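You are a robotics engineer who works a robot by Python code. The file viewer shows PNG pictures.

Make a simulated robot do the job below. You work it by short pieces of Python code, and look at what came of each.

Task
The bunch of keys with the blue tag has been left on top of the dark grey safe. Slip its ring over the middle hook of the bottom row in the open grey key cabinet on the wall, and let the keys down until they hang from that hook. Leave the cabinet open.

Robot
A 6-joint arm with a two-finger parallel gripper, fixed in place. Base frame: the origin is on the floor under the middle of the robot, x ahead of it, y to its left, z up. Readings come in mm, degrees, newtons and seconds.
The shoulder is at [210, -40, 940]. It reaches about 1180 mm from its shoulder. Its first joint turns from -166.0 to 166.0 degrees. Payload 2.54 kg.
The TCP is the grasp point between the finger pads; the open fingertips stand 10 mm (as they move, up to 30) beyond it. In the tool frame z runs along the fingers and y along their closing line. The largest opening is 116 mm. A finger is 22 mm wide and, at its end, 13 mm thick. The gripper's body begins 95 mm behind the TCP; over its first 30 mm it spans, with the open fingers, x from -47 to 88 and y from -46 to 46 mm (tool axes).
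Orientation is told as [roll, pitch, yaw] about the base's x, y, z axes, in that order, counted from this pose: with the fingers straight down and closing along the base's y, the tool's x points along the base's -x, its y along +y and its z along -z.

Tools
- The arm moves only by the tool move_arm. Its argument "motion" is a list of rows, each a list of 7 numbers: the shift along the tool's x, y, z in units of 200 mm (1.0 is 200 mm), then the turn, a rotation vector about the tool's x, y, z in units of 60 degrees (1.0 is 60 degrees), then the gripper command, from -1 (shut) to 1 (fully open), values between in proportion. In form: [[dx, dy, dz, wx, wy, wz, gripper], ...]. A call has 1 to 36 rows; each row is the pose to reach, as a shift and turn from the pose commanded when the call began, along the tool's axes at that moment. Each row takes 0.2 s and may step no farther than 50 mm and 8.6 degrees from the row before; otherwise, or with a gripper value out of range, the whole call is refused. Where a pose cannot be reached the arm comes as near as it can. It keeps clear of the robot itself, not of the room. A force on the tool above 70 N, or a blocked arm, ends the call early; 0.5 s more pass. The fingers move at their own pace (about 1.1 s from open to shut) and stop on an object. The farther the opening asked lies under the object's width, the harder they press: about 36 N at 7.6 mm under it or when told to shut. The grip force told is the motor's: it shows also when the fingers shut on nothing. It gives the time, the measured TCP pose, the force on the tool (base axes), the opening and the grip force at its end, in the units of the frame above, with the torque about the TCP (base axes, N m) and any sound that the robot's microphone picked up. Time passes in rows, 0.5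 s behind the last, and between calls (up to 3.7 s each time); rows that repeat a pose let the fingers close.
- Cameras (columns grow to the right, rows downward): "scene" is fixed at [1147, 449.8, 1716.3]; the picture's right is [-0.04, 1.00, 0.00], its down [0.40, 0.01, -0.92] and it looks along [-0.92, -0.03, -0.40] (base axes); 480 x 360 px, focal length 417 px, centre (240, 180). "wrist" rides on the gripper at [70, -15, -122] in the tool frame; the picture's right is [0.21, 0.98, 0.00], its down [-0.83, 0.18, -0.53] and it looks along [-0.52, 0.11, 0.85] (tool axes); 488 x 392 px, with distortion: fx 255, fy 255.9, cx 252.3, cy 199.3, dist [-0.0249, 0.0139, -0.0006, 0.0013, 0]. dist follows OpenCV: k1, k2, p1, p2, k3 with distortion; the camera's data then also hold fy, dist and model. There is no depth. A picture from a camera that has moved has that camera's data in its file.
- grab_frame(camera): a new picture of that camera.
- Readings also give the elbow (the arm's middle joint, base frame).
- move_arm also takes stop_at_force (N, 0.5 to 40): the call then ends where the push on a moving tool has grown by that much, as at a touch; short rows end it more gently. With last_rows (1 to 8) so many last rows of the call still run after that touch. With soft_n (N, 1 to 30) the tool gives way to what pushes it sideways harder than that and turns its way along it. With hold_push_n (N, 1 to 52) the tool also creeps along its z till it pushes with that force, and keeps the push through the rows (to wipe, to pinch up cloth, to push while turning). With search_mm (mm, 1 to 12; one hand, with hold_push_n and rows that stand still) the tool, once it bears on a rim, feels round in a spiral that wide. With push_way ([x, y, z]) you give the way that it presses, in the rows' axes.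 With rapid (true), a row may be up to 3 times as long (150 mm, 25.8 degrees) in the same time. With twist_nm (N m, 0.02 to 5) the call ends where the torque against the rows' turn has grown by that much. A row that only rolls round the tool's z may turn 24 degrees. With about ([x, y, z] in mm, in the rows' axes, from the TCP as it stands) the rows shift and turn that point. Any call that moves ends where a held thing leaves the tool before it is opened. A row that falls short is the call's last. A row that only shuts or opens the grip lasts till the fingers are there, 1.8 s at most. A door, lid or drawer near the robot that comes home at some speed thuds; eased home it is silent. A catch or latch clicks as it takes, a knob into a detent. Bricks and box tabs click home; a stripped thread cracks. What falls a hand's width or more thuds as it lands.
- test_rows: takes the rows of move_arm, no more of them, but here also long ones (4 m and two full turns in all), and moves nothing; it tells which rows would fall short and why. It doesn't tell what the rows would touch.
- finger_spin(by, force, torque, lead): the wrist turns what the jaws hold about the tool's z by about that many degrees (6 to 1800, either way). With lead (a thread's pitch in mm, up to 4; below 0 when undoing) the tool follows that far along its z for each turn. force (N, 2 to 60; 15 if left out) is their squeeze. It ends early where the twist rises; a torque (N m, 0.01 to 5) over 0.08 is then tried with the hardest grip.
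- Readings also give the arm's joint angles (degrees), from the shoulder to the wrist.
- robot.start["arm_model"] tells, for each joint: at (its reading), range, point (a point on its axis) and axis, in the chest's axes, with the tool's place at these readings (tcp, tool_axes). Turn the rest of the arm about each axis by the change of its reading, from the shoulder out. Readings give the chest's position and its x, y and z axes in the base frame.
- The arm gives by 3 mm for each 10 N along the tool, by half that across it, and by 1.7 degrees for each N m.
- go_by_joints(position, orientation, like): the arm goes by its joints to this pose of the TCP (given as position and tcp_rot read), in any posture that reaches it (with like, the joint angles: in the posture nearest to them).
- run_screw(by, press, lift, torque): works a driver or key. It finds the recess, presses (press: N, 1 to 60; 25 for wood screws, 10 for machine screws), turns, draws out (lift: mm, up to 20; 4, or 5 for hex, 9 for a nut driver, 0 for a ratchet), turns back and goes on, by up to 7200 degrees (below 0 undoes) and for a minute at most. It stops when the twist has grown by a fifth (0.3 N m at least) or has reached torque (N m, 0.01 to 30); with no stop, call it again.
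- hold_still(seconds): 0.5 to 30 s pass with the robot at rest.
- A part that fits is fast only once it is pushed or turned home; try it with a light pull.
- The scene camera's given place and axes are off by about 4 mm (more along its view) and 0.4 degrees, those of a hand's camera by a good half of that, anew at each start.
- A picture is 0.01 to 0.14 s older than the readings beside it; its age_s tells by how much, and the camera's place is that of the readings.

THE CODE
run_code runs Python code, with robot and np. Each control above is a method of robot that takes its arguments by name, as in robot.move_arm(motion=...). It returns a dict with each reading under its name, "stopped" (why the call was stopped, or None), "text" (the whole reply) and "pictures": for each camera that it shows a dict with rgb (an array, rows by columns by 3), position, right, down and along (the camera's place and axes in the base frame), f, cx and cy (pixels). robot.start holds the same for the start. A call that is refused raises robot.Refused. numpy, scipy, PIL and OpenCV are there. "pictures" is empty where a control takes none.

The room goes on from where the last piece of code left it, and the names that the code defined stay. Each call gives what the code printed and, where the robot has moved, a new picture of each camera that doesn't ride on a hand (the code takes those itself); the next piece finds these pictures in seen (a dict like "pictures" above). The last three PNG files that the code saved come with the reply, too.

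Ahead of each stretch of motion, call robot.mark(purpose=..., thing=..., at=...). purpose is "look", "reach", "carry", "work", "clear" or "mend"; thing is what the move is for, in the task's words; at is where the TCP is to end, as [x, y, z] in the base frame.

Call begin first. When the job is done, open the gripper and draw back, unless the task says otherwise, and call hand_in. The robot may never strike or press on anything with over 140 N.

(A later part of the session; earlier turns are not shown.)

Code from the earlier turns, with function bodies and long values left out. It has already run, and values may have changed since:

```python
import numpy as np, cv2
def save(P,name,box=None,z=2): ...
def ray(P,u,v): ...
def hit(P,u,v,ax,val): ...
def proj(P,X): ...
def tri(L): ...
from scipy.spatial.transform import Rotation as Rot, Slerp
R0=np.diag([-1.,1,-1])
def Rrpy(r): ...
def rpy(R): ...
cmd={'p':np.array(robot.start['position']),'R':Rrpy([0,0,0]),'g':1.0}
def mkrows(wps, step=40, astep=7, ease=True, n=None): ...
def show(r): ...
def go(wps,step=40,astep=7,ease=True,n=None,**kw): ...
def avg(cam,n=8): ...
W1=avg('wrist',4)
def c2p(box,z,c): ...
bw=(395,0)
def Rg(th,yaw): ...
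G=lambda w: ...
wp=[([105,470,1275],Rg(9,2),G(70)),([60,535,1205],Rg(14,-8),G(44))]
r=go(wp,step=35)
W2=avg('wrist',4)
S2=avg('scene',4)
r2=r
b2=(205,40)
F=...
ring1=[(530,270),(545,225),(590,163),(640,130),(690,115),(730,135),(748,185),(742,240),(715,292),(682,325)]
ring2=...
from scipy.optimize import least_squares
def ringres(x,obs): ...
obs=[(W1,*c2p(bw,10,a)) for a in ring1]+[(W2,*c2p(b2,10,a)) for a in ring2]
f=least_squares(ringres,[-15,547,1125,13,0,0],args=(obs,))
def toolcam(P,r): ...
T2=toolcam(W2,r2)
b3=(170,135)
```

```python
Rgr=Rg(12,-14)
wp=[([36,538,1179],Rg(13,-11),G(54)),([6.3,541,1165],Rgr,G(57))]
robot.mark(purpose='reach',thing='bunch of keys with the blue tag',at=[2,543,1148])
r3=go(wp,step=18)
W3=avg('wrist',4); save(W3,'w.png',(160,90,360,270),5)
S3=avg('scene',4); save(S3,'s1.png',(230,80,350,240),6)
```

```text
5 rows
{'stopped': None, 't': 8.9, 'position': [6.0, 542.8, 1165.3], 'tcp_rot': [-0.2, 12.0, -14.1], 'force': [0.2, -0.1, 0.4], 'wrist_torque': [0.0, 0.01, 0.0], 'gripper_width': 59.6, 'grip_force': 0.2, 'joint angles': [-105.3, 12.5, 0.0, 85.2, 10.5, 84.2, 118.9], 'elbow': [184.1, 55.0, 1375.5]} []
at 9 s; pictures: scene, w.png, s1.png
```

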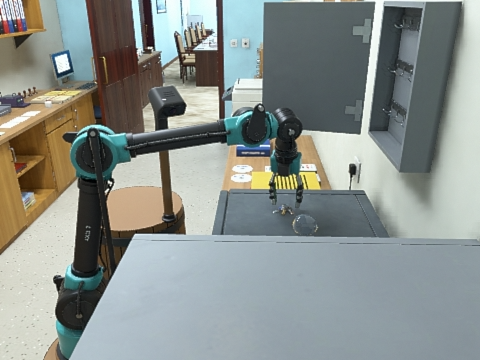

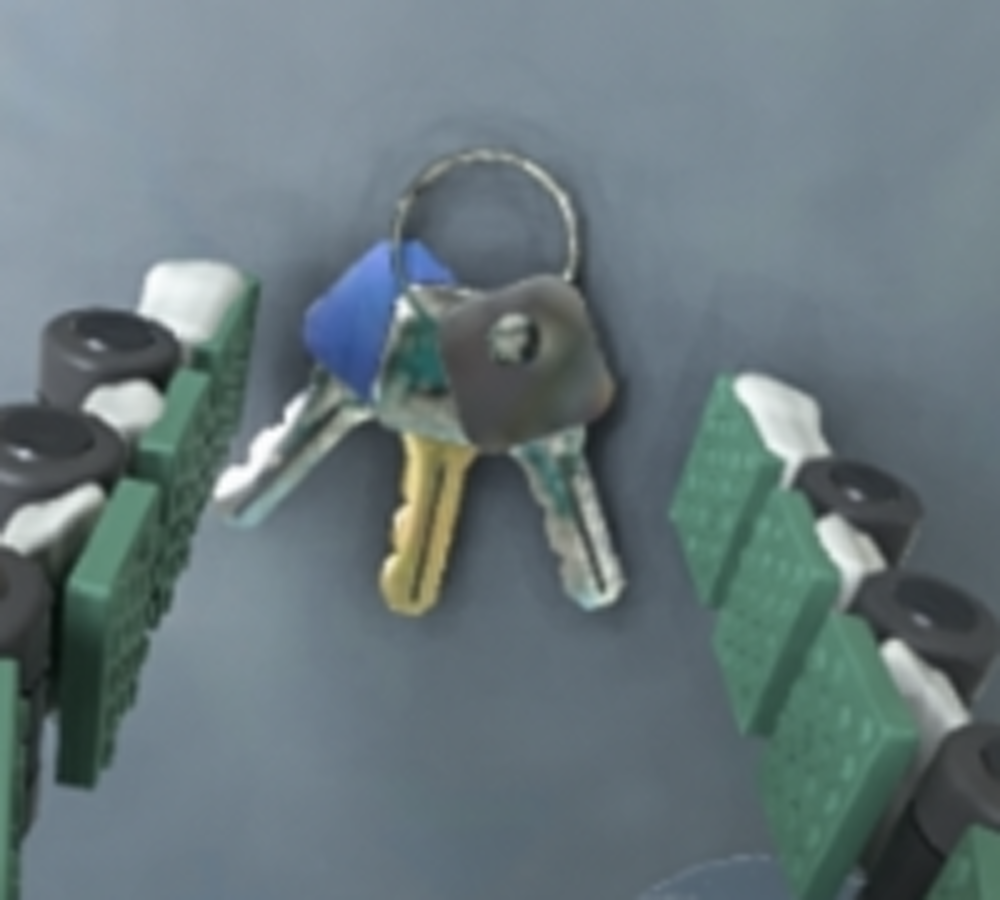

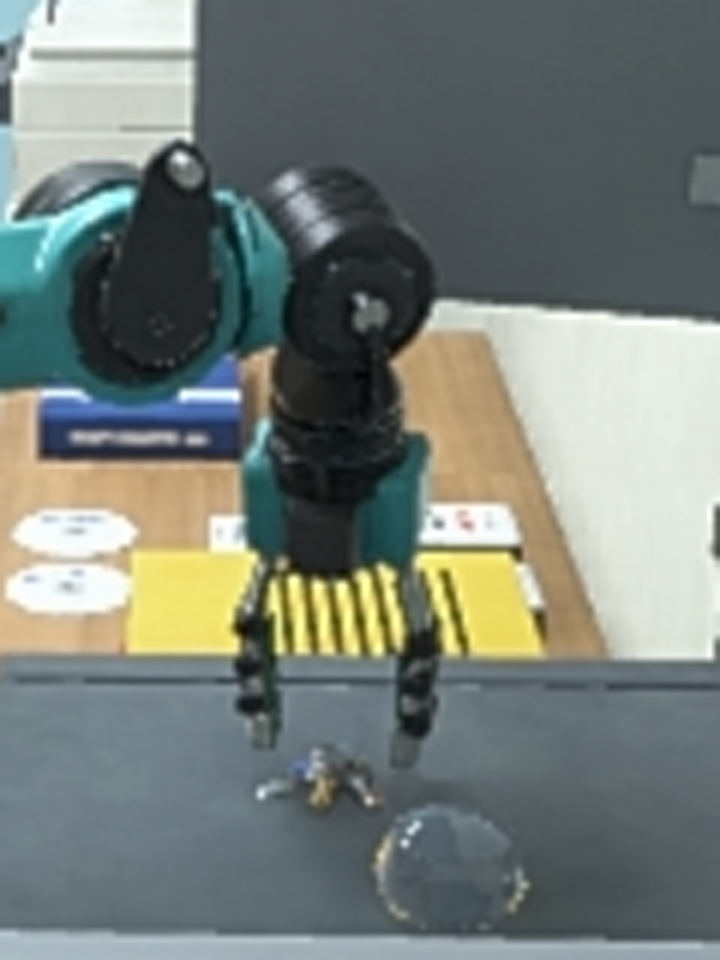

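```python
b4=(160,90)
F3={'tip1':(228,512),'tip2':(405,610),'tip3':(603,603),'hole':(515,337),'blueL':(304,333),'blueT':(392,240),'blackTR':(570,280),'blackBR':(611,403),'blackBL':(482,448)}
PT={}
for k,(a,b) in F.items():
    PT[k],e=tri([(W1,*c2p(bw,10,a)),(W2,*c2p(b2,10,b)),(W3,*c2p(b4,5,F3[k]))]); print(k,PT[k],e, hit(W3,*c2p(b4,5,F3[k]),2,PT[k][2]))
ring3=[(405,290),(397,245),(403,203),(430,172),(460,157),(490,154),(530,168),(560,195),(574,235),(570,275)]
obs3=obs+[(W3,*c2p(b4,5,a)) for a in ring3]
f=least_squares(ringres,[-15,547,1125,13,0,0],args=(obs3,)); print(np.round(f.x,2).tolist(),f.fun)
T3=toolcam(W3,r3)
for nm,c,y in [('Ltip',(260,283),-29.8),('Rtip+x',(718,377),29.8),('Rtip-x',(671,516),29.8)]:
    print(nm,hit(T3,*c2p(b4,5,c),1,y),hit(T3,*c2p(b4,5,c),2,27))
```

```text
tip1 [  21.8  508.8 1118. ] [array([ 0.2, -1.5]), array([0.9, 0.9]), array([0.3, 0.8])] [  21.1  508.6 1118. ]
tip2 [  37.9  534.8 1120.9] [array([-0.1, -1. ]), array([0.4, 0.3]), array([0.7, 0.9])] [  37.1  534.4 1120.9]
tip3 [  37.4  564.5 1122. ] [array([-0.1, -0.9]), array([0.9, 0.6]), array([-0.1,  0.4])] [  37.1  564.6 1122. ]
hole [  -3.6  551.9 1123.4] [array([-0.2, -0.7]), array([ 0.8, -0.4]), array([0.1, 1.1])] [  -4.4  551.8 1123.4]
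blueL [  -4.9  522.  1118.4] [array([-0. , -0.4]), array([ 0.5, -0. ]), array([-0.1,  0.5])] [  -5.3  522.1 1118.4]
blueT [ -17.4  535.3 1118.1] [array([ 0. , -0.5]), array([0.4, 0.1]), array([-0. ,  0.4])] [ -17.7  535.3 1118.1]
blackTR [ -11.5  559.3 1122.1] [array([ 0.1, -0.7]), array([1. , 0.4]), array([-0.5,  0.4])] [ -11.8  559.7 1122.1]
blackBR [   5.9  565.4 1123.1] [array([ 0. , -0.6]), array([0.4, 0.3]), array([0.1, 0.3])] [   5.7  565.4 1123.1]
blackBL [  11.9  545.9 1123.1] [array([-0.1, -0.8]), array([1.9, 0.4]), array([-1.2,  0.6])] [  11.5  546.8 1123.1]
[-16.11, 547.72, 1122.84, 12.27, -0.08, -0.04] [ 0.5 -0.1 -0.7 -1.  -0.3 -0.2 -0.2  0.3  0.5  0.3  0.3  0.3  0.2  0.3
 -0.   0.2  0.  -0.4 -0.7 -0.8 -0.8 -0.4 -0.4 -0.5  0.4  0.5  0.6  0.6
  0.4  0.6  0.3  0.1 -0.2 -0.1]
Ltip [  2.2 -29.8  47. ] [ 10.3 -28.2  27. ]
Rtip+x [11.6 29.8 23.8] [10.3 30.8 27. ]
Rtip-x [-8.6 29.8 22.8] [-10.8  31.1  27. ]
at 9 s; pictures: none, as the robot has not moved
```

```python
def rows_from(ds,g,R=None):
    return [[float(x) for x in cmd['R'].T@np.array(d,float)/200]+[0,0,0,float(g)] for d in ds]
ds=[(-1.5,-.1,-4),(-3.5,-.3,-9),(-5,-.4,-13),(-5.3,-.4,-15)]+[(-5.3,-.4,-15-1.2*i) for i in range(1,11)]
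r4=robot.move_arm(motion=rows_from(ds,G(57)),stop_at_force=2.5); show(r4); print(r4['text'])
W4=avg('wrist',4); save(W4,'w.png',(160,90,360,270),5)
```

```text
{'stopped': "stopped in row 7: the force on the tool changed by as much as was asked; the commanded pose now lies on the row's line, as far along as the tool got", 't': 10.8, 'position': [-1.0, 542.5, 1150.3], 'tcp_rot': [-0.1, 12.0, -14.0], 'force': [-0.2, -0.2, 1.0], 'wrist_torque': [0.04, 0.0, 0.02], 'gripper_width': 56.6, 'grip_force': 0.1, 'joint angles': [-105.8, 12.5, 0.0, 87.6, 10.4, 84.1, 119.4], 'elbow': [185.0, 55.5, 1374.0]} []
t: 10.8
position: [-1.0, 542.5, 1150.3]
tcp_rot: [-0.1, 12.0, -14.0]
force: [-0.2, -0.2, 1.0]
wrist_torque: [0.04, 0.0, 0.02]
gripper_width: 56.6
grip_force: 0.1
joint angles: [-105.8, 12.5, 0.0, 87.6, 10.4, 84.1, 119.4]
elbow: [185.0, 55.5, 1374.0]
joints allow a turn about the tool's z of: [50.0, -290.0]
chest position: [211.4, 0.2, 939.5]
chest axes: [[1.0, 0.0, -0.0003], [0.0, 1.0, -0.0011], [0.0003, 0.0011, 1.0]]
stopped in row 7: the force on the tool changed by as much as was asked; the commanded pose now lies on the row's line, as far along as the tool got
at 11 s; pictures: scene, w.png
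```

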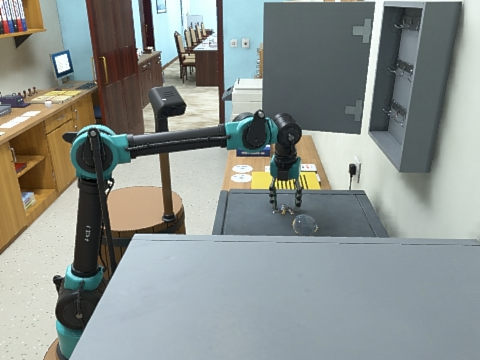

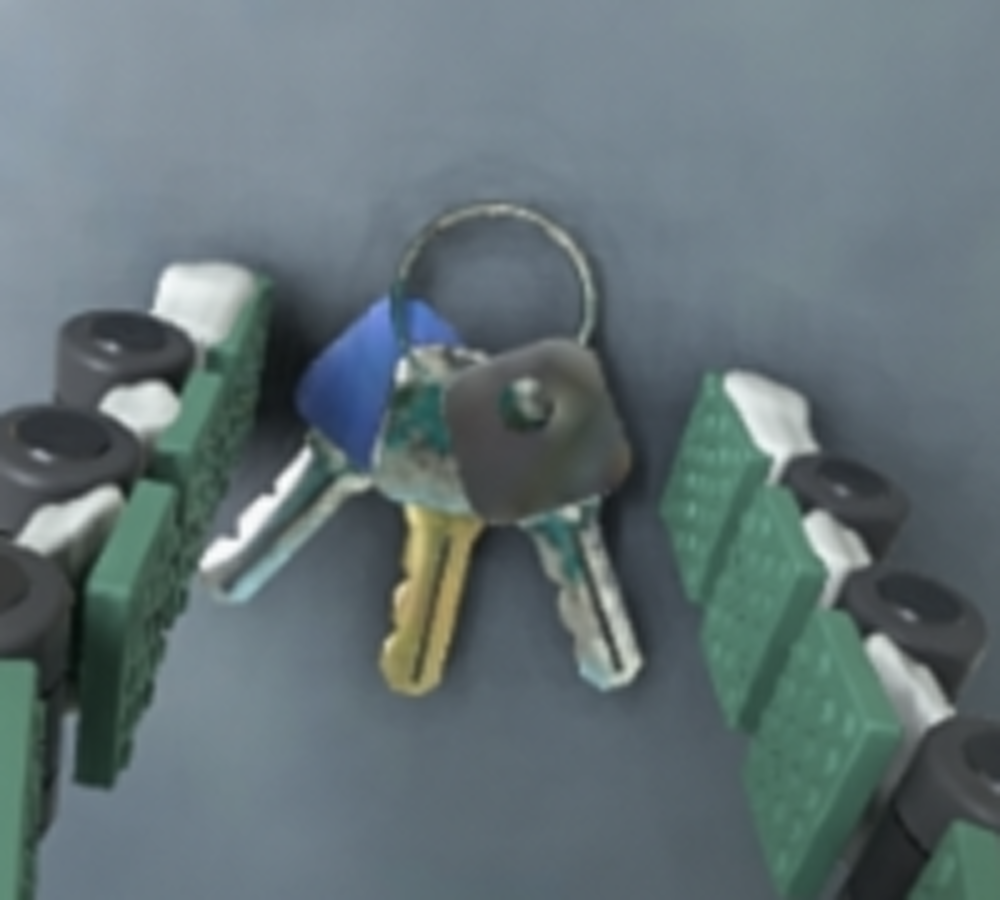

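```python
robot.mark(purpose='reach',thing='bunch of keys with the blue tag',at=[-1,542.5,1150])
rows=[[0,0,0,0,0,0,G(w)] for w in (57,57,52,47,43,39,39,39,39)]
r5=robot.move_arm(motion=rows,hold_push_n=2); print(r5['text'])
W5=avg('wrist',4); save(W5,'w.png',(160,90,360,270),5)
```

```text
t: 13.3
position: [0.3, 541.1, 1153.6]
tcp_rot: [-0.5, 12.0, -14.3]
force: [0.4, -0.4, 2.4]
mean force: [0.12, 0.9, 3.81]
wrist_torque: [0.05, -0.03, 0.0]
gripper_width: 37.1
grip_force: 0.0
joint angles: [-105.7, 12.7, 0.0, 87.1, 10.7, 84.5, 119.4]
elbow: [184.3, 53.4, 1373.7]
joints allow a turn about the tool's z of: [50.0, -290.0]
chest position: [211.4, 0.3, 939.5]
chest axes: [[1.0, 0.0, -0.0003], [0.0, 1.0, -0.0011], [0.0003, 0.0011, 1.0]]
stopped in row 7: the held thing left the tool; the commanded pose is now the measured one
at 13 s; pictures: scene, w.png
```

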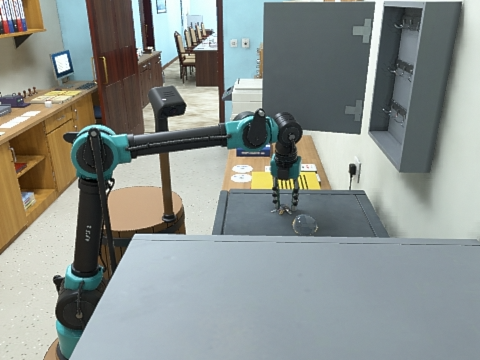

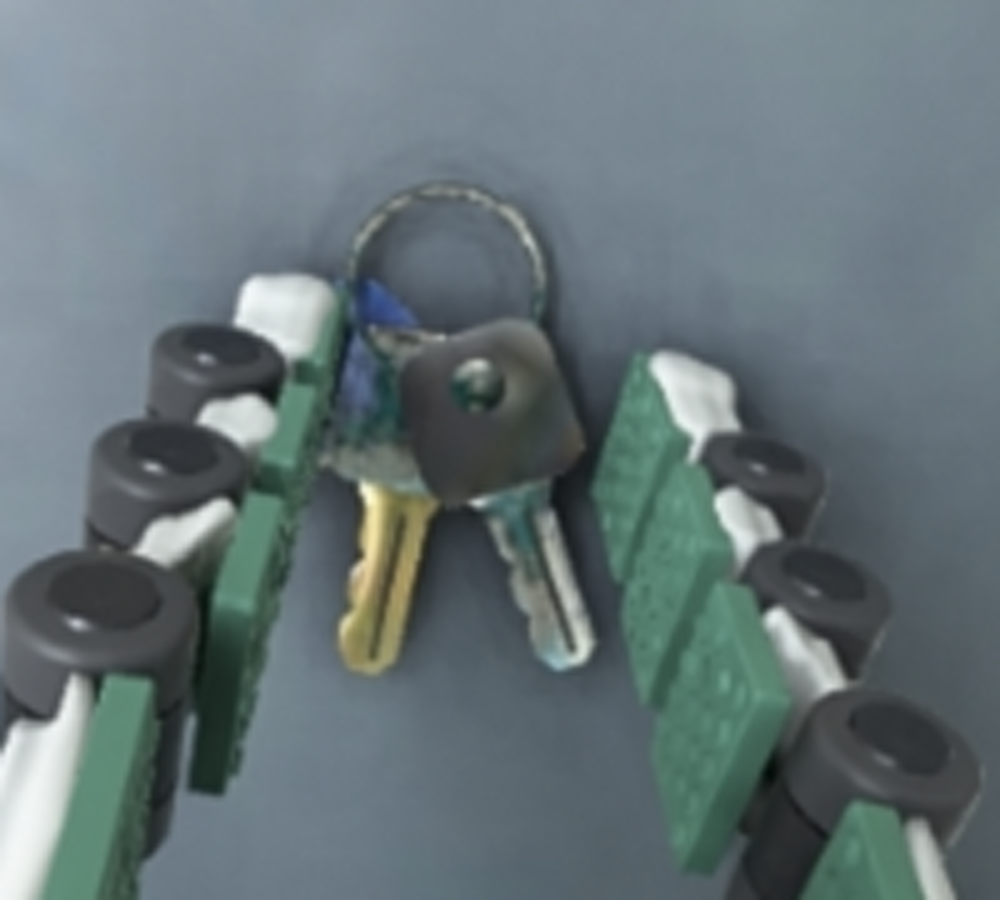

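```python
robot.mark(purpose='mend',thing='bunch of keys with the blue tag',at=[0.3,541.1,1153.6])
rows=[[0,0,0,0,0,0,G(w)] for w in (33,31.5,31.5,31.5,31.5)]
r6=robot.move_arm(motion=rows); print(r6['text'])
W6=avg('wrist',4); save(W6,'w.png',(200,110,310,235),8)
```

```text
t: 14.8
position: [0.1, 541.3, 1154.0]
tcp_rot: [-0.3, 12.1, -14.3]
force: [-0.6, 0.3, 1.0]
mean force: [-0.17, -0.36, 1.17]
wrist_torque: [0.0, 0.0, 0.0]
gripper_width: 36.8
grip_force: 19.6
joint angles: [-105.7, 12.6, 0.0, 87.1, 10.7, 84.3, 119.3]
elbow: [182.9, 53.2, 1376.7]
joints allow a turn about the tool's z of: [50.0, -290.0]
chest position: [211.4, 0.3, 939.5]
chest axes: [[1.0, 0.0, -0.0003], [0.0, 1.0, -0.0011], [0.0003, 0.0011, 1.0]]
at 15 s; pictures: scene, w.png
```

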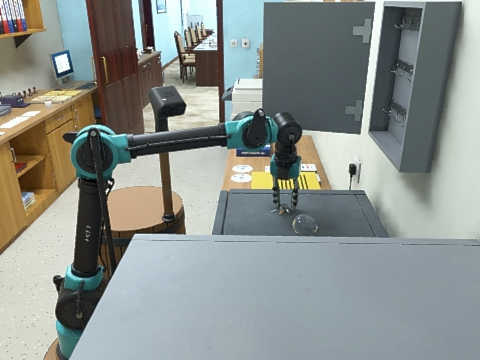

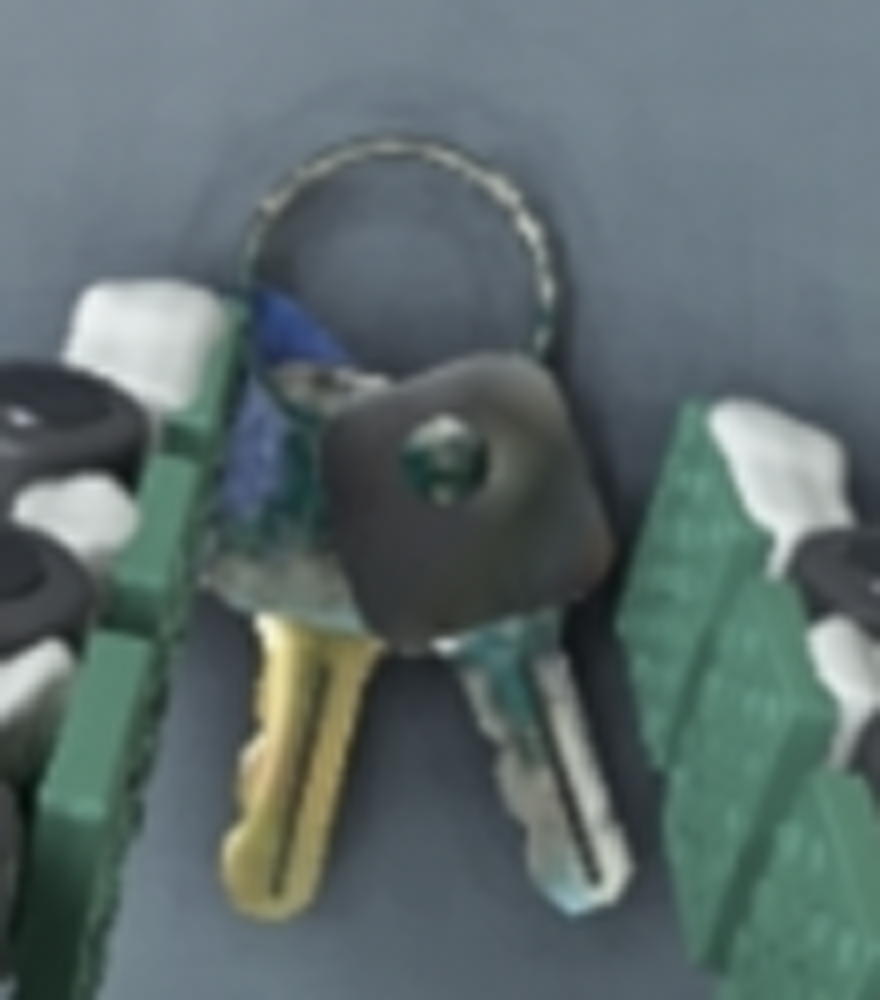

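```python
cmd.update(p=np.array(r5['position']),R=Rrpy(r5['tcp_rot']),g=G(31.5))
gH=G(31.5)
robot.mark(purpose='carry',thing='bunch of keys with the blue tag',at=[45,520,1185])
r7=go([([6,540,1168],cmd['R'],gH),([45,520,1185],Rg(12,-14),gH)],step=12)
W7=avg('wrist',4); save(W7,'w.png',(200,110,310,235),8)
S7=avg('scene',4); save(S7,'s1.png',(250,170,330,240),10)
```

```text
7 rows
{'stopped': 'stopped in row 7: the held thing left the tool; the commanded pose is now the measured one', 't': 17.4, 'position': [43.8, 520.8, 1183.5], 'tcp_rot': [0.0, 12.0, -13.7], 'force': [-0.2, 0.3, -0.1], 'wrist_torque': [-0.03, 0.0, -0.03], 'gripper_width': 31.7, 'grip_force': 0.0, 'joint angles': [-102.0, 8.7, 0.0, 83.5, 10.8, 84.8, 115.3], 'elbow': [196.8, 26.2, 1382.0]} []
at 17 s; pictures: scene, w.png, s1.png
```

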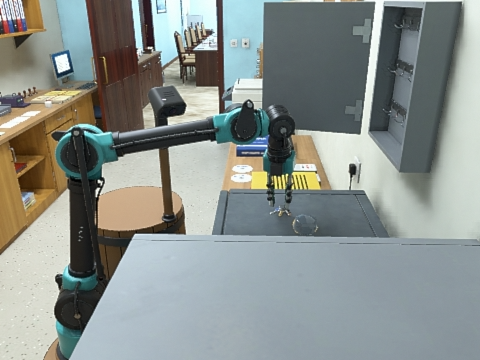

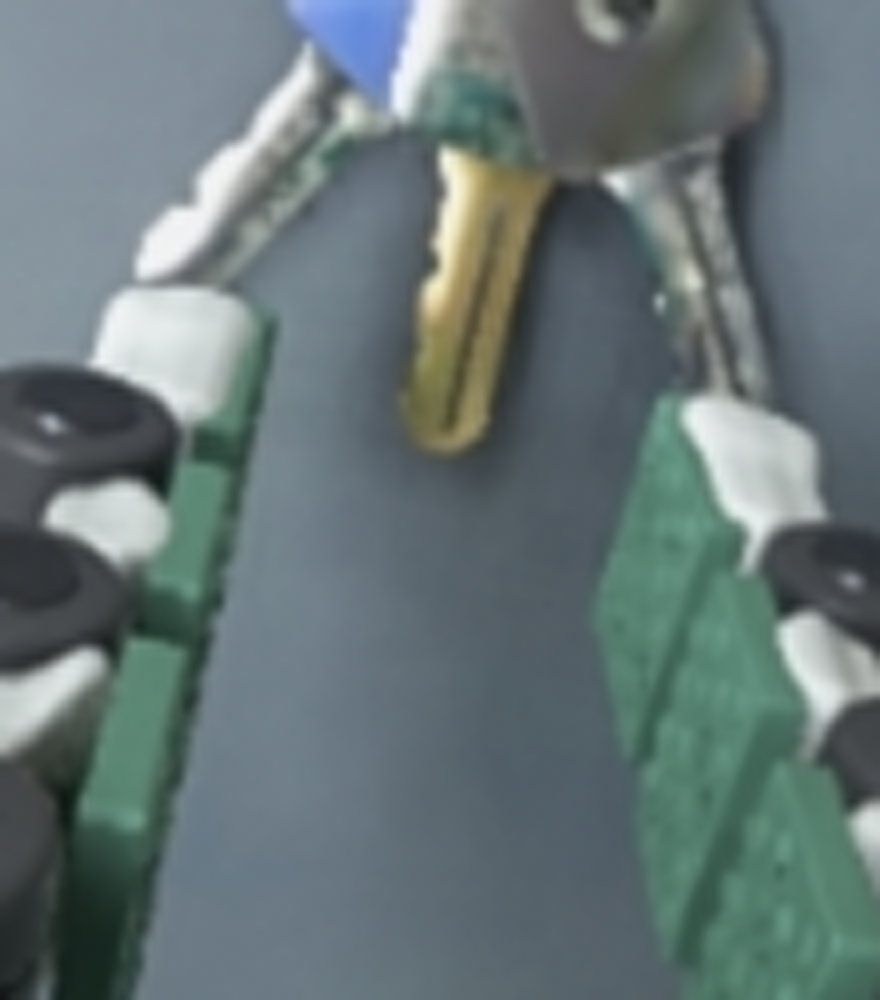

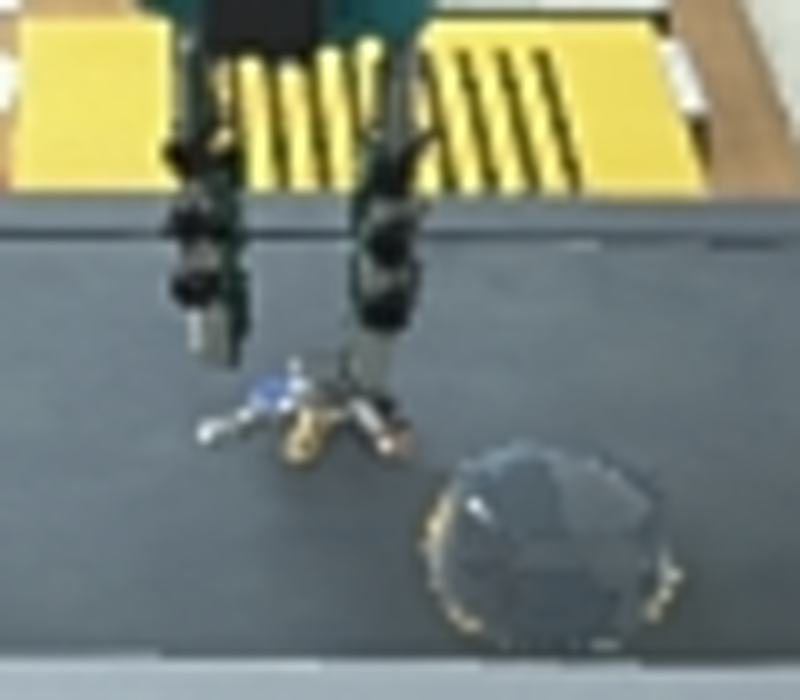

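```python
print(r7['text'])
b7=(200,50); save(W7,'w.png',(200,50,310,175),8)
```

```text
t: 17.4
position: [43.8, 520.8, 1183.5]
tcp_rot: [0.0, 12.0, -13.7]
force: [-0.2, 0.3, -0.1]
wrist_torque: [-0.03, 0.0, -0.03]
gripper_width: 31.7
grip_force: 0.0
joint angles: [-102.0, 8.7, 0.0, 83.5, 10.8, 84.8, 115.3]
elbow: [196.8, 26.2, 1382.0]
joints allow a turn about the tool's z of: [50.0, -280.0]
chest position: [211.4, 0.2, 939.5]
chest axes: [[1.0, 0.0, -0.0004], [0.0, 1.0, -0.0011], [0.0004, 0.0011, 1.0]]
stopped in row 7: the held thing left the tool; the commanded pose is now the measured one
at 17 s; pictures: w.png
```

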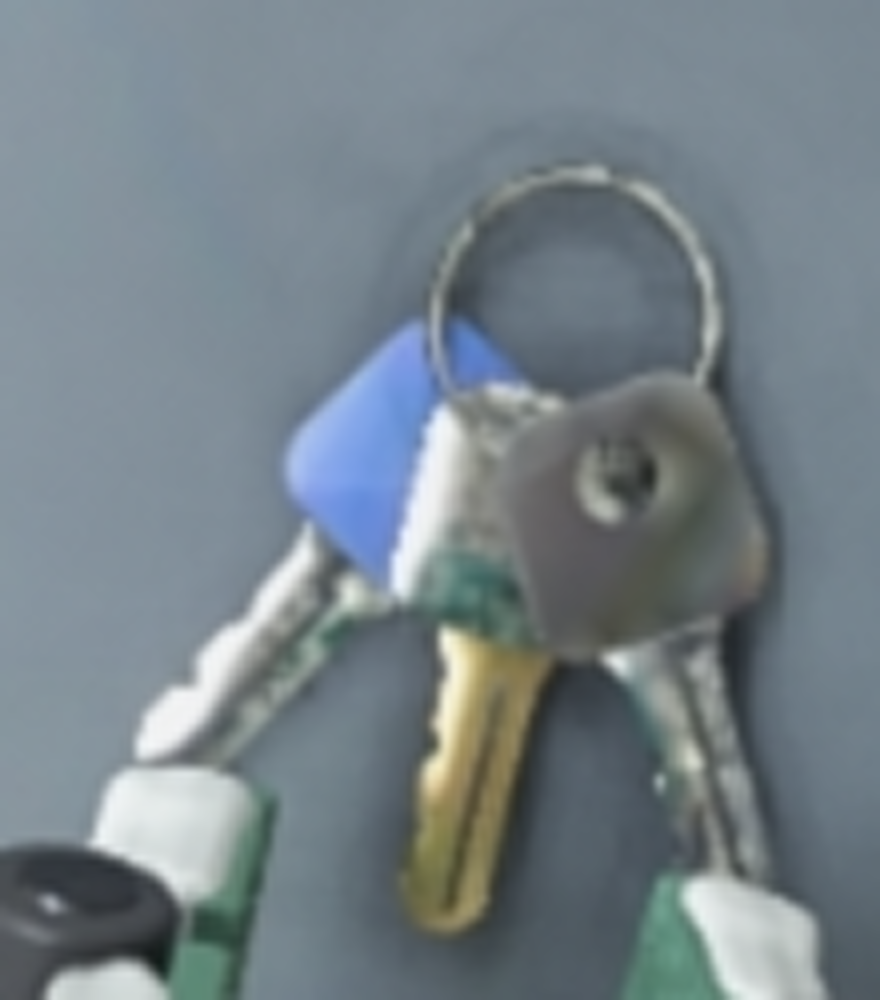

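```python
F7={'tip2':(440,930),'hole':(617,478),'blueL':(287,472),'blueT':(428,318),'blackTR':(695,378),'blackBR':(765,585),'blackBL':(562,655),'blade0':(722,630),'blade1':(770,880)}
ring7=[(450,395),(436,340),(442,280),(467,232),(510,193),(555,175),(595,175),(645,192),(688,235),(710,290),(710,350),(700,380)]
def fitring(P,box,z,pts,zz):
    X=np.array([hit(P,*c2p(box,z,a),2,zz)[:2] for a in pts])
    f=least_squares(lambda x:np.linalg.norm(X-x[:2],axis=1)-x[2],[*X.mean(0),12]); return f.x,np.abs(f.fun).max()
for k,a in F7.items(): print(k,hit(W7,*c2p(b7,8,a),2,PT[k][2] if k in PT else 1123))
print(fitring(W7,b7,8,ring7,1123))
ring6=[(250,255),(268,205),(305,172),(350,150),(400,145),(450,158),(500,187),(535,235),(547,290),(541,345)]
print(fitring(W6,(200,110),8,ring6,1123), hit(W6,*c2p((200,110),8,(445,460)),2,1123.4))
for P,b,z,pts in [(W2,b2,10,ring2),(W3,b4,5,ring3)]: print(fitring(P,b,z,pts,1123))
save(W4,'w.png',(215,125,295,200),12)
```

```text
tip2 [  45.6  526.  1120.9]
hole [   4.   543.  1123.4]
blueL [   2.6  513.1 1118.4]
blueT [ -10.1  526.5 1118.1]
blackTR [  -4.3  550.2 1122.1]
blackBR [  13.8  556.9 1123.1]
blackBL [  19.5  537.9 1123.1]
blade0 [  17.7  553.  1123. ]
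blade1 [  41.5  558.2 1123. ]
(array([ -8.8, 539.2,  12.3]), np.float64(0.09117577433687174))
(array([-18.7, 541.1,  12.3]), np.float64(0.25552213891656983)) [  -5.9  544.8 1123.4]
(array([-15.9, 547.2,  12.1]), np.float64(0.23553998343259153))
(array([-16.8, 547.9,  12.3]), np.float64(0.33818379946050925))
at 17 s; pictures: w.png
```

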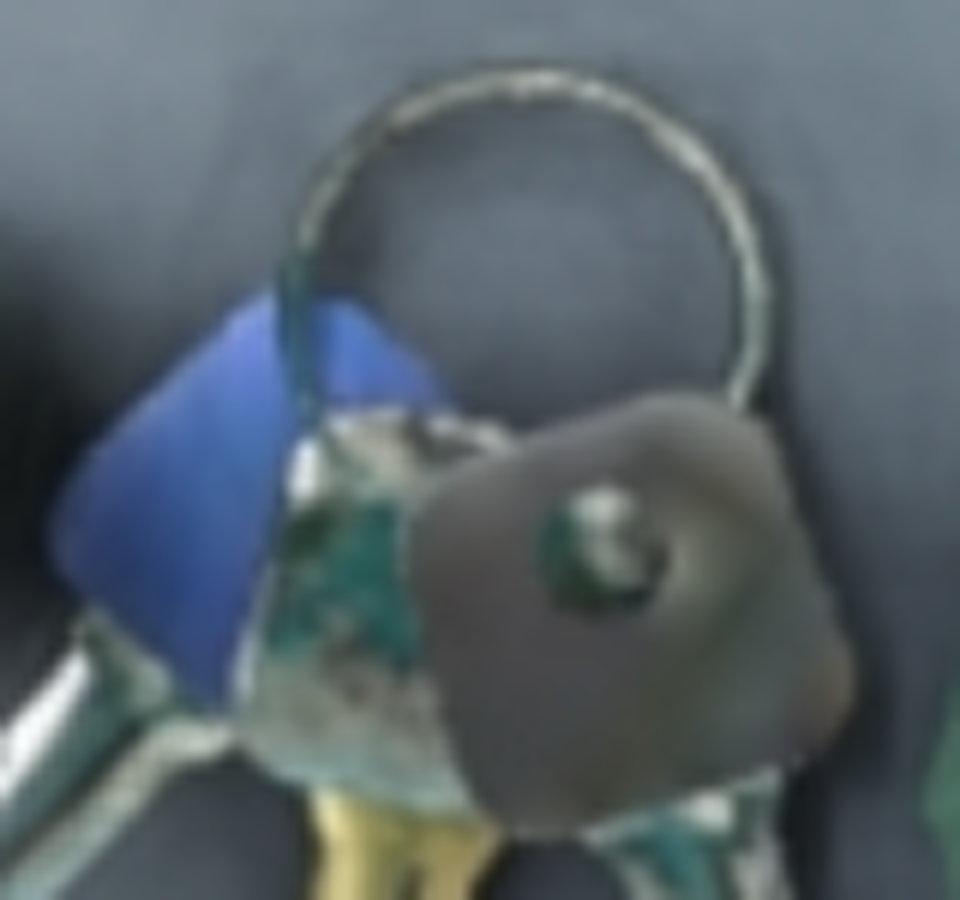

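```python
c3=np.array([-16.8,547.9]); ax=PT['tip3'][:2]-np.array([-16.3,547.6]); ax/=np.linalg.norm(ax); lat=np.array([-ax[1],ax[0]])
print('black axis',np.degrees(np.arctan2(ax[1],ax[0])))
c4,_=fitring(W4,(215,125),12,[(300,255),(330,185),(390,125),(460,88),(540,78),(620,100),(690,155),(740,225),(757,300),(742,390)],1123); print(c4)
for nm,pts,z in [('gold right',[(483,530),(462,590),(438,680)],1120.9),('gold left',[(407,510),(396,590),(381,665)],1120.9),('black left',[(523,530),(555,570),(560,610),(578,670),(600,688)],1123),('black right',[(600,505),(610,560),(642,660),(630,682)],1123)]:
    X=np.array([hit(W4,*c2p(b4,5,a),2,z)[:2] for a in pts])-c4[:2]
    print(nm,np.round(np.c_[X@ax,X@lat],1).tolist())
Sx=avg('scene',12); save(Sx,'s1.png',(364,85,424,180),12)
save(W4,'w.png',(195,160,300,240),10)
```

```text
black axis 17.45981299452457
[-16.8 548.2  12.3]
gold right [[28.3, -11.0], [35.6, -16.6], [47.4, -24.3]]
gold left [[22.0, -19.7], [32.4, -25.1], [42.4, -31.1]]
black left [[29.4, -5.8], [36.4, -3.5], [42.3, -4.7], [51.8, -5.1], [55.6, -3.0]]
black right [[29.6, 5.0], [37.6, 4.0], [53.6, 3.8], [56.2, 1.2]]
at 17 s; pictures: s1.png, w.png
```

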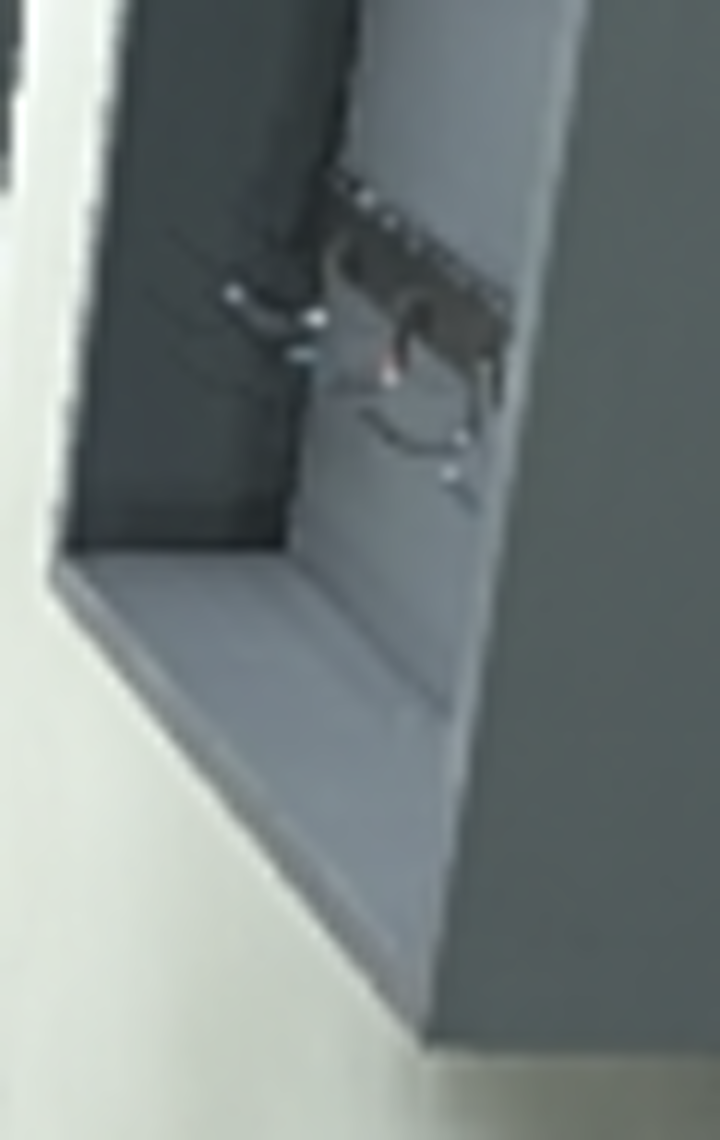

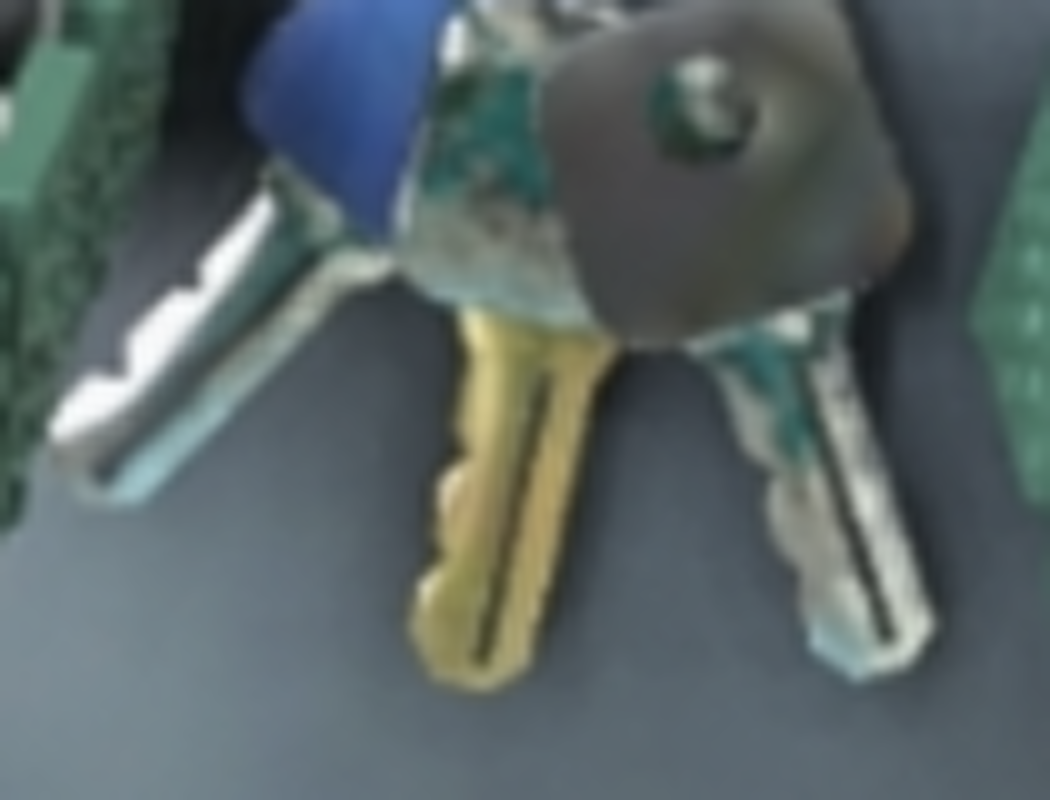

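```python
Rb=Rg(3,17.6); padoff=np.array([-1.7,1.3,31])
pad=np.array([44.4,557.4,0]); tcp=pad-Rb@padoff; tcp[2]=1163; print(tcp)
cmd['g']=gH
robot.mark(purpose='mend',thing='bunch of keys with the blue tag',at=[float(tcp[0]),float(tcp[1]),1151])
rows=mkrows([(tcp,Rb,G(16))],step=12,astep=6)
rows=[r[:6]+[G(16)] for r in rows]
r8=robot.move_arm(motion=rows); show(r8); cmd.update(p=tcp.copy(),R=Rb,g=G(16))
W8=avg('wrist',4); b8=(190,70); save(W8,'w.png',(190,70,320,210),7)
```

```text
[  44.7  556.1 1163. ]
{'stopped': None, 't': 19.1, 'position': [45.1, 554.8, 1164.0], 'tcp_rot': [0.2, 3.1, 17.5], 'force': [1.0, 0.2, 0.6], 'wrist_torque': [0.02, 0.04, 0.0], 'gripper_width': 16.3, 'grip_force': 0.1, 'joint angles': [-104.3, 16.1, 0.0, 83.9, 3.1, 90.0, 86.7], 'elbow': [178.6, 79.9, 1368.9]} []
at 19 s; pictures: scene, w.png
```

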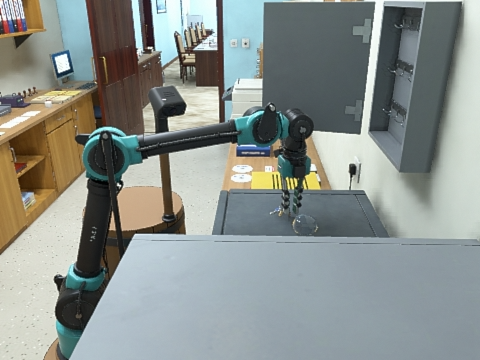

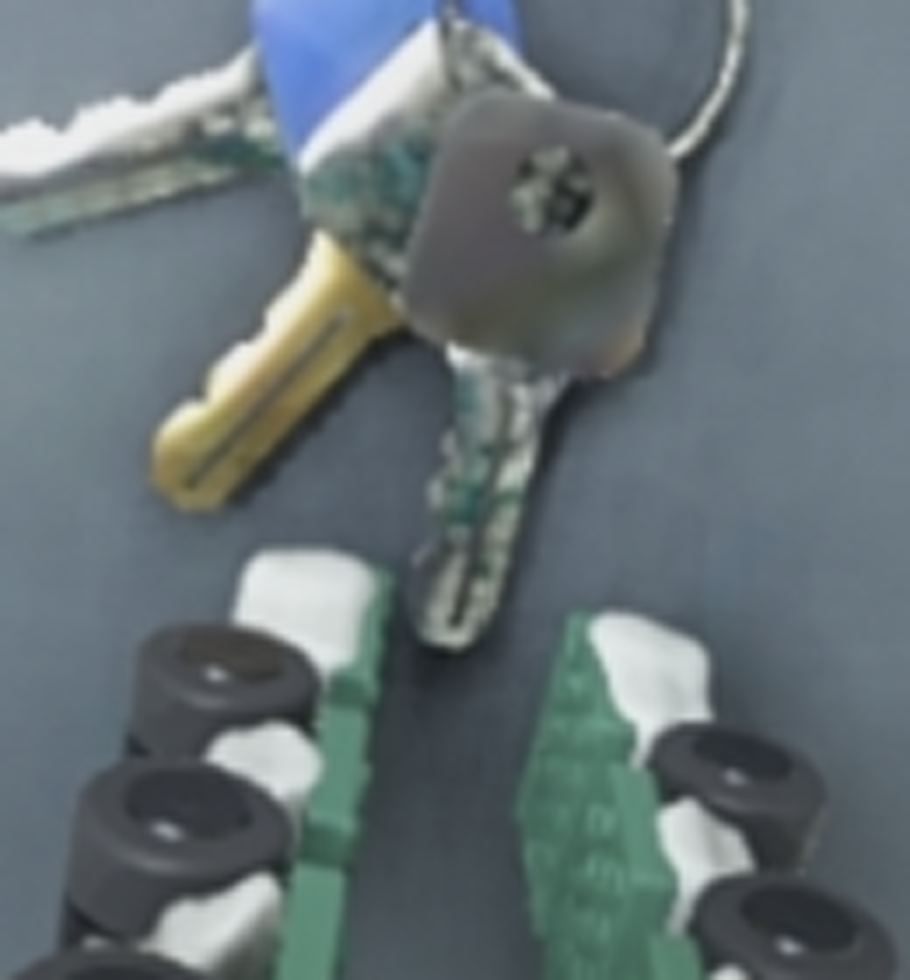

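```python
T8=toolcam(W8,r8); R8=Rrpy(r8['tcp_rot']); p8=np.array(r8['position'])
for nm,c,z in [('hole',(553,190),1123.4),('tip',(450,650),1123),('bl L1',(413,590),1123),('bl L2',(430,490),1123),('bl R1',(492,625),1123),('bl R2',(535,460),1123),('gold R1',(222,505),1120.9),('gold R2',(300,420),1120.9),('gold tip',(165,495),1120.9)]:
    X=hit(W8,*c2p(b8,7,c),2,z); print(nm,X,R8.T@(X-p8))
for nm,c in [('Lpad',(393,573)),('Lout',(243,560)),('Rpad+',(568,615)),('Rpad-',(518,808)),('Rout',(708,655))]:
    print(nm,hit(T8,*c2p(b8,7,c),2,31),hit(T8,*c2p(b8,7,c),0,9.3))
```

```text
hole [   1.9  544.3 1123.4] [42.1  2.8 43. ]
tip [  43.2  558.  1123. ] [-1.3  3.5 41. ]
bl L1 [  39.6  551.7 1123. ] [ 3.9 -1.4 41.3]
bl L2 [  30.3  548.3 1123. ] [13.9 -1.9 41.8]
bl R1 [  38.9  560.2 1123. ] [ 2.1  6.9 41.2]
bl R2 [  22.9  555.4 1123. ] [18.7  7.1 42.1]
gold R1 [  41.9  532.  1120.9] [  7.5 -21.   43.5]
gold R2 [  31.1  534.7 1120.9] [ 17.1 -15.1  44. ]
gold tip [  43.8  526.8 1120.9] [  7.4 -26.5  43.5]
Lpad [ 9.3 -4.3 31. ] [ 9.3 -4.3 30.9]
Lout [  7.5 -17.8  31. ] [  9.3 -17.6  26.7]
Rpad+ [ 8.8 12.2 31. ] [ 9.3 12.  29.6]
Rpad- [-11.8  12.6  31. ] [ 9.3  5.8 -8.7]
Rout [ 7.7 25.9 31. ] [ 9.3 24.9 27.1]
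at 19 s; pictures: none, as the robot has not moved
```

```python
sh=Rb@np.array([1.3,0.3,0]); sh[2]=0
ds=[sh*.5+[0,0,-2.5],sh+[0,0,-5],sh+[0,0,-7.5]]+[sh+[0,0,-7.5-1.0*i] for i in range(1,11)]
r9=robot.move_arm(motion=rows_from(ds,G(16)),stop_at_force=2.5); print(r9['text'])
W9=avg('wrist',4); save(W9,'w.png',(190,70,320,210),7)
```

```text
t: 21.8
position: [44.9, 555.1, 1149.2]
tcp_rot: [0.1, 3.1, 17.5]
force: [0.1, 0.6, 2.3]
wrist_torque: [-0.04, 0.04, 0.01]
gripper_width: 16.3
grip_force: 0.0
joint angles: [-104.4, 16.1, 0.0, 85.9, 3.0, 90.1, 86.9]
elbow: [178.6, 79.9, 1368.9]
joints allow a turn about the tool's z of: [80.0, -260.0]
chest position: [211.4, 0.3, 939.5]
chest axes: [[1.0, 0.0, -0.0003], [0.0, 1.0, -0.0012], [0.0003, 0.0012, 1.0]]
stopped in row 11: the force on the tool changed by as much as was asked; the commanded pose now lies on the row's line, as far along as the tool got
at 22 s; pictures: scene, w.png
```

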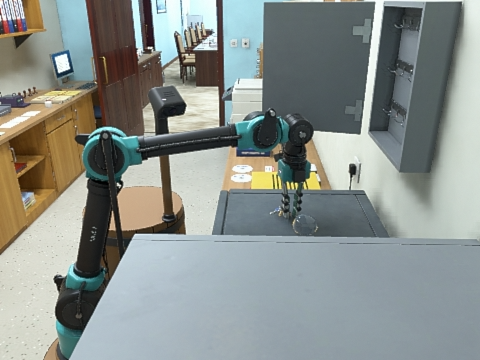

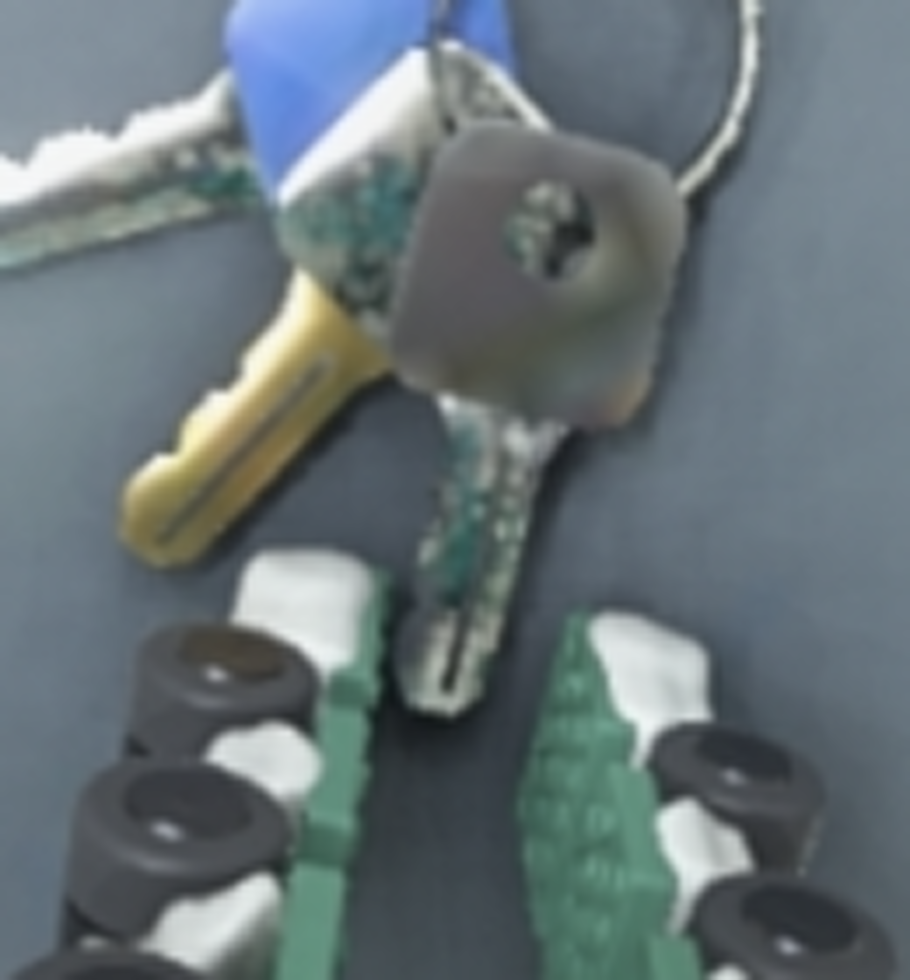

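```python
gH=G(3)
rows=[[0,0,0,0,0,0,G(w)] for w in (12,8,5,3,3,3,3)]
r10=robot.move_arm(motion=rows); print(r10['text'])
W10=avg('wrist',4); save(W10,'w.png',(160,35,320,210),6)
```

```text
t: 24.2
position: [44.9, 555.2, 1149.2]
tcp_rot: [0.2, 3.2, 17.5]
force: [0.3, 0.5, 1.8]
mean force: [-0.04, 0.09, 0.69]
wrist_torque: [-0.07, -0.02, 0.0]
gripper_width: 8.4
grip_force: 25.7
joint angles: [-104.4, 16.0, 0.0, 85.9, 3.1, 89.9, 86.9]
elbow: [176.4, 80.7, 1366.2]
joints allow a turn about the tool's z of: [80.0, -260.0]
chest position: [211.4, 0.4, 939.5]
chest axes: [[1.0, 0.0, -0.0003], [0.0, 1.0, -0.0012], [0.0003, 0.0012, 1.0]]
at 24 s; pictures: scene, w.png
```

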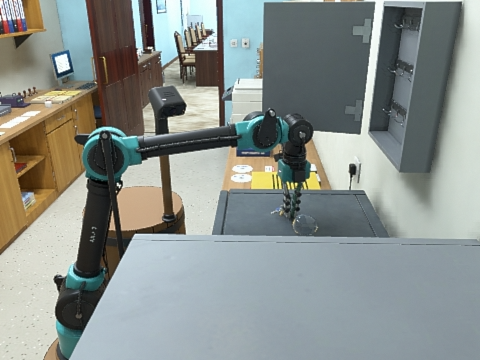

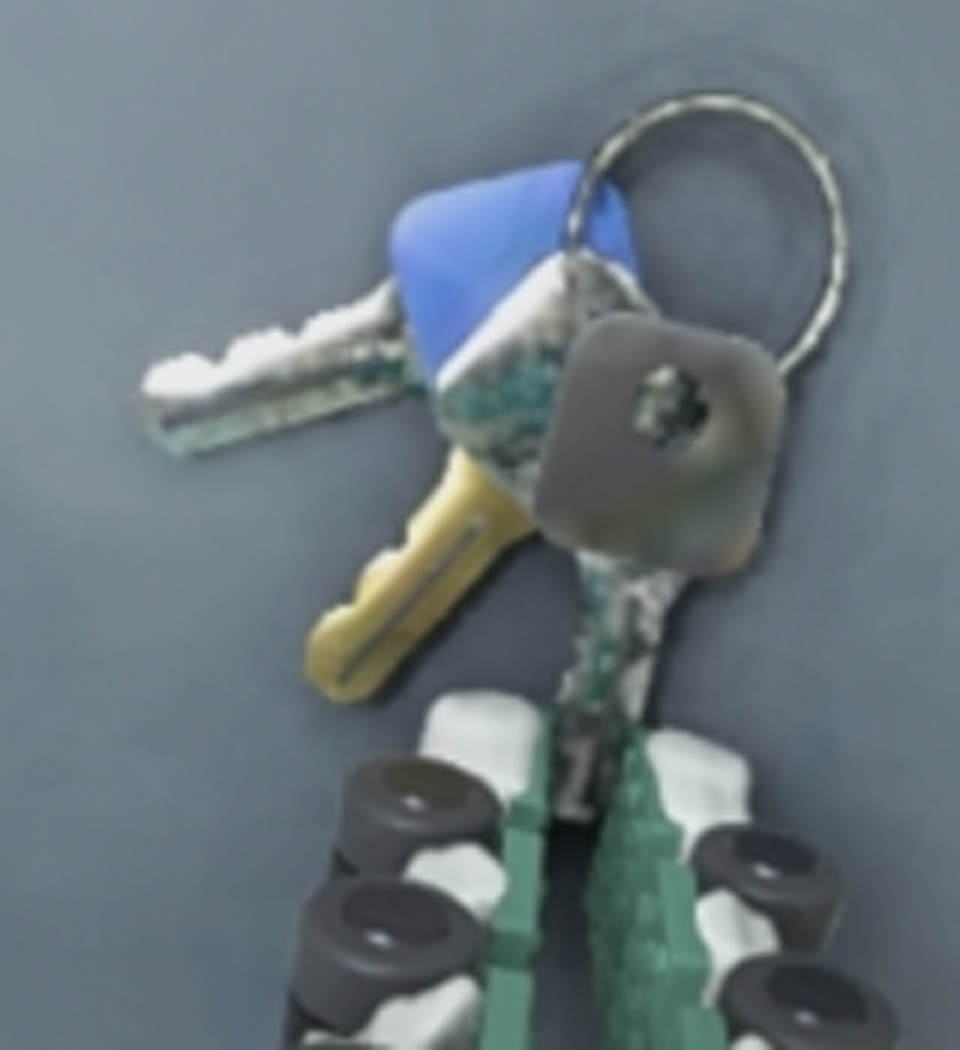

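```python
cmd.update(p=np.array(r10['position']),R=Rb,g=gH)
robot.mark(purpose='carry',thing='bunch of keys with the blue tag',at=[85,530,1180])
r11=go([([48,554,1160],Rb,gH),([85,530,1180],Rg(3,14),gH)],step=12)
W11=avg('wrist',4); save(W11,'w.png',(160,35,320,210),6)
```

```text
6 rows
{'stopped': None, 't': 25.8, 'position': [84.5, 530.1, 1179.7], 'tcp_rot': [0.1, 3.0, 14.0], 'force': [-0.4, -1.1, -0.4], 'wrist_torque': [0.0, -0.04, -0.04], 'gripper_width': 8.4, 'grip_force': 26.2, 'joint angles': [-101.2, 11.8, 0.0, 82.7, 2.9, 90.0, 87.2], 'elbow': [186.4, 48.2, 1378.2]} []
at 26 s; pictures: scene, w.png
```

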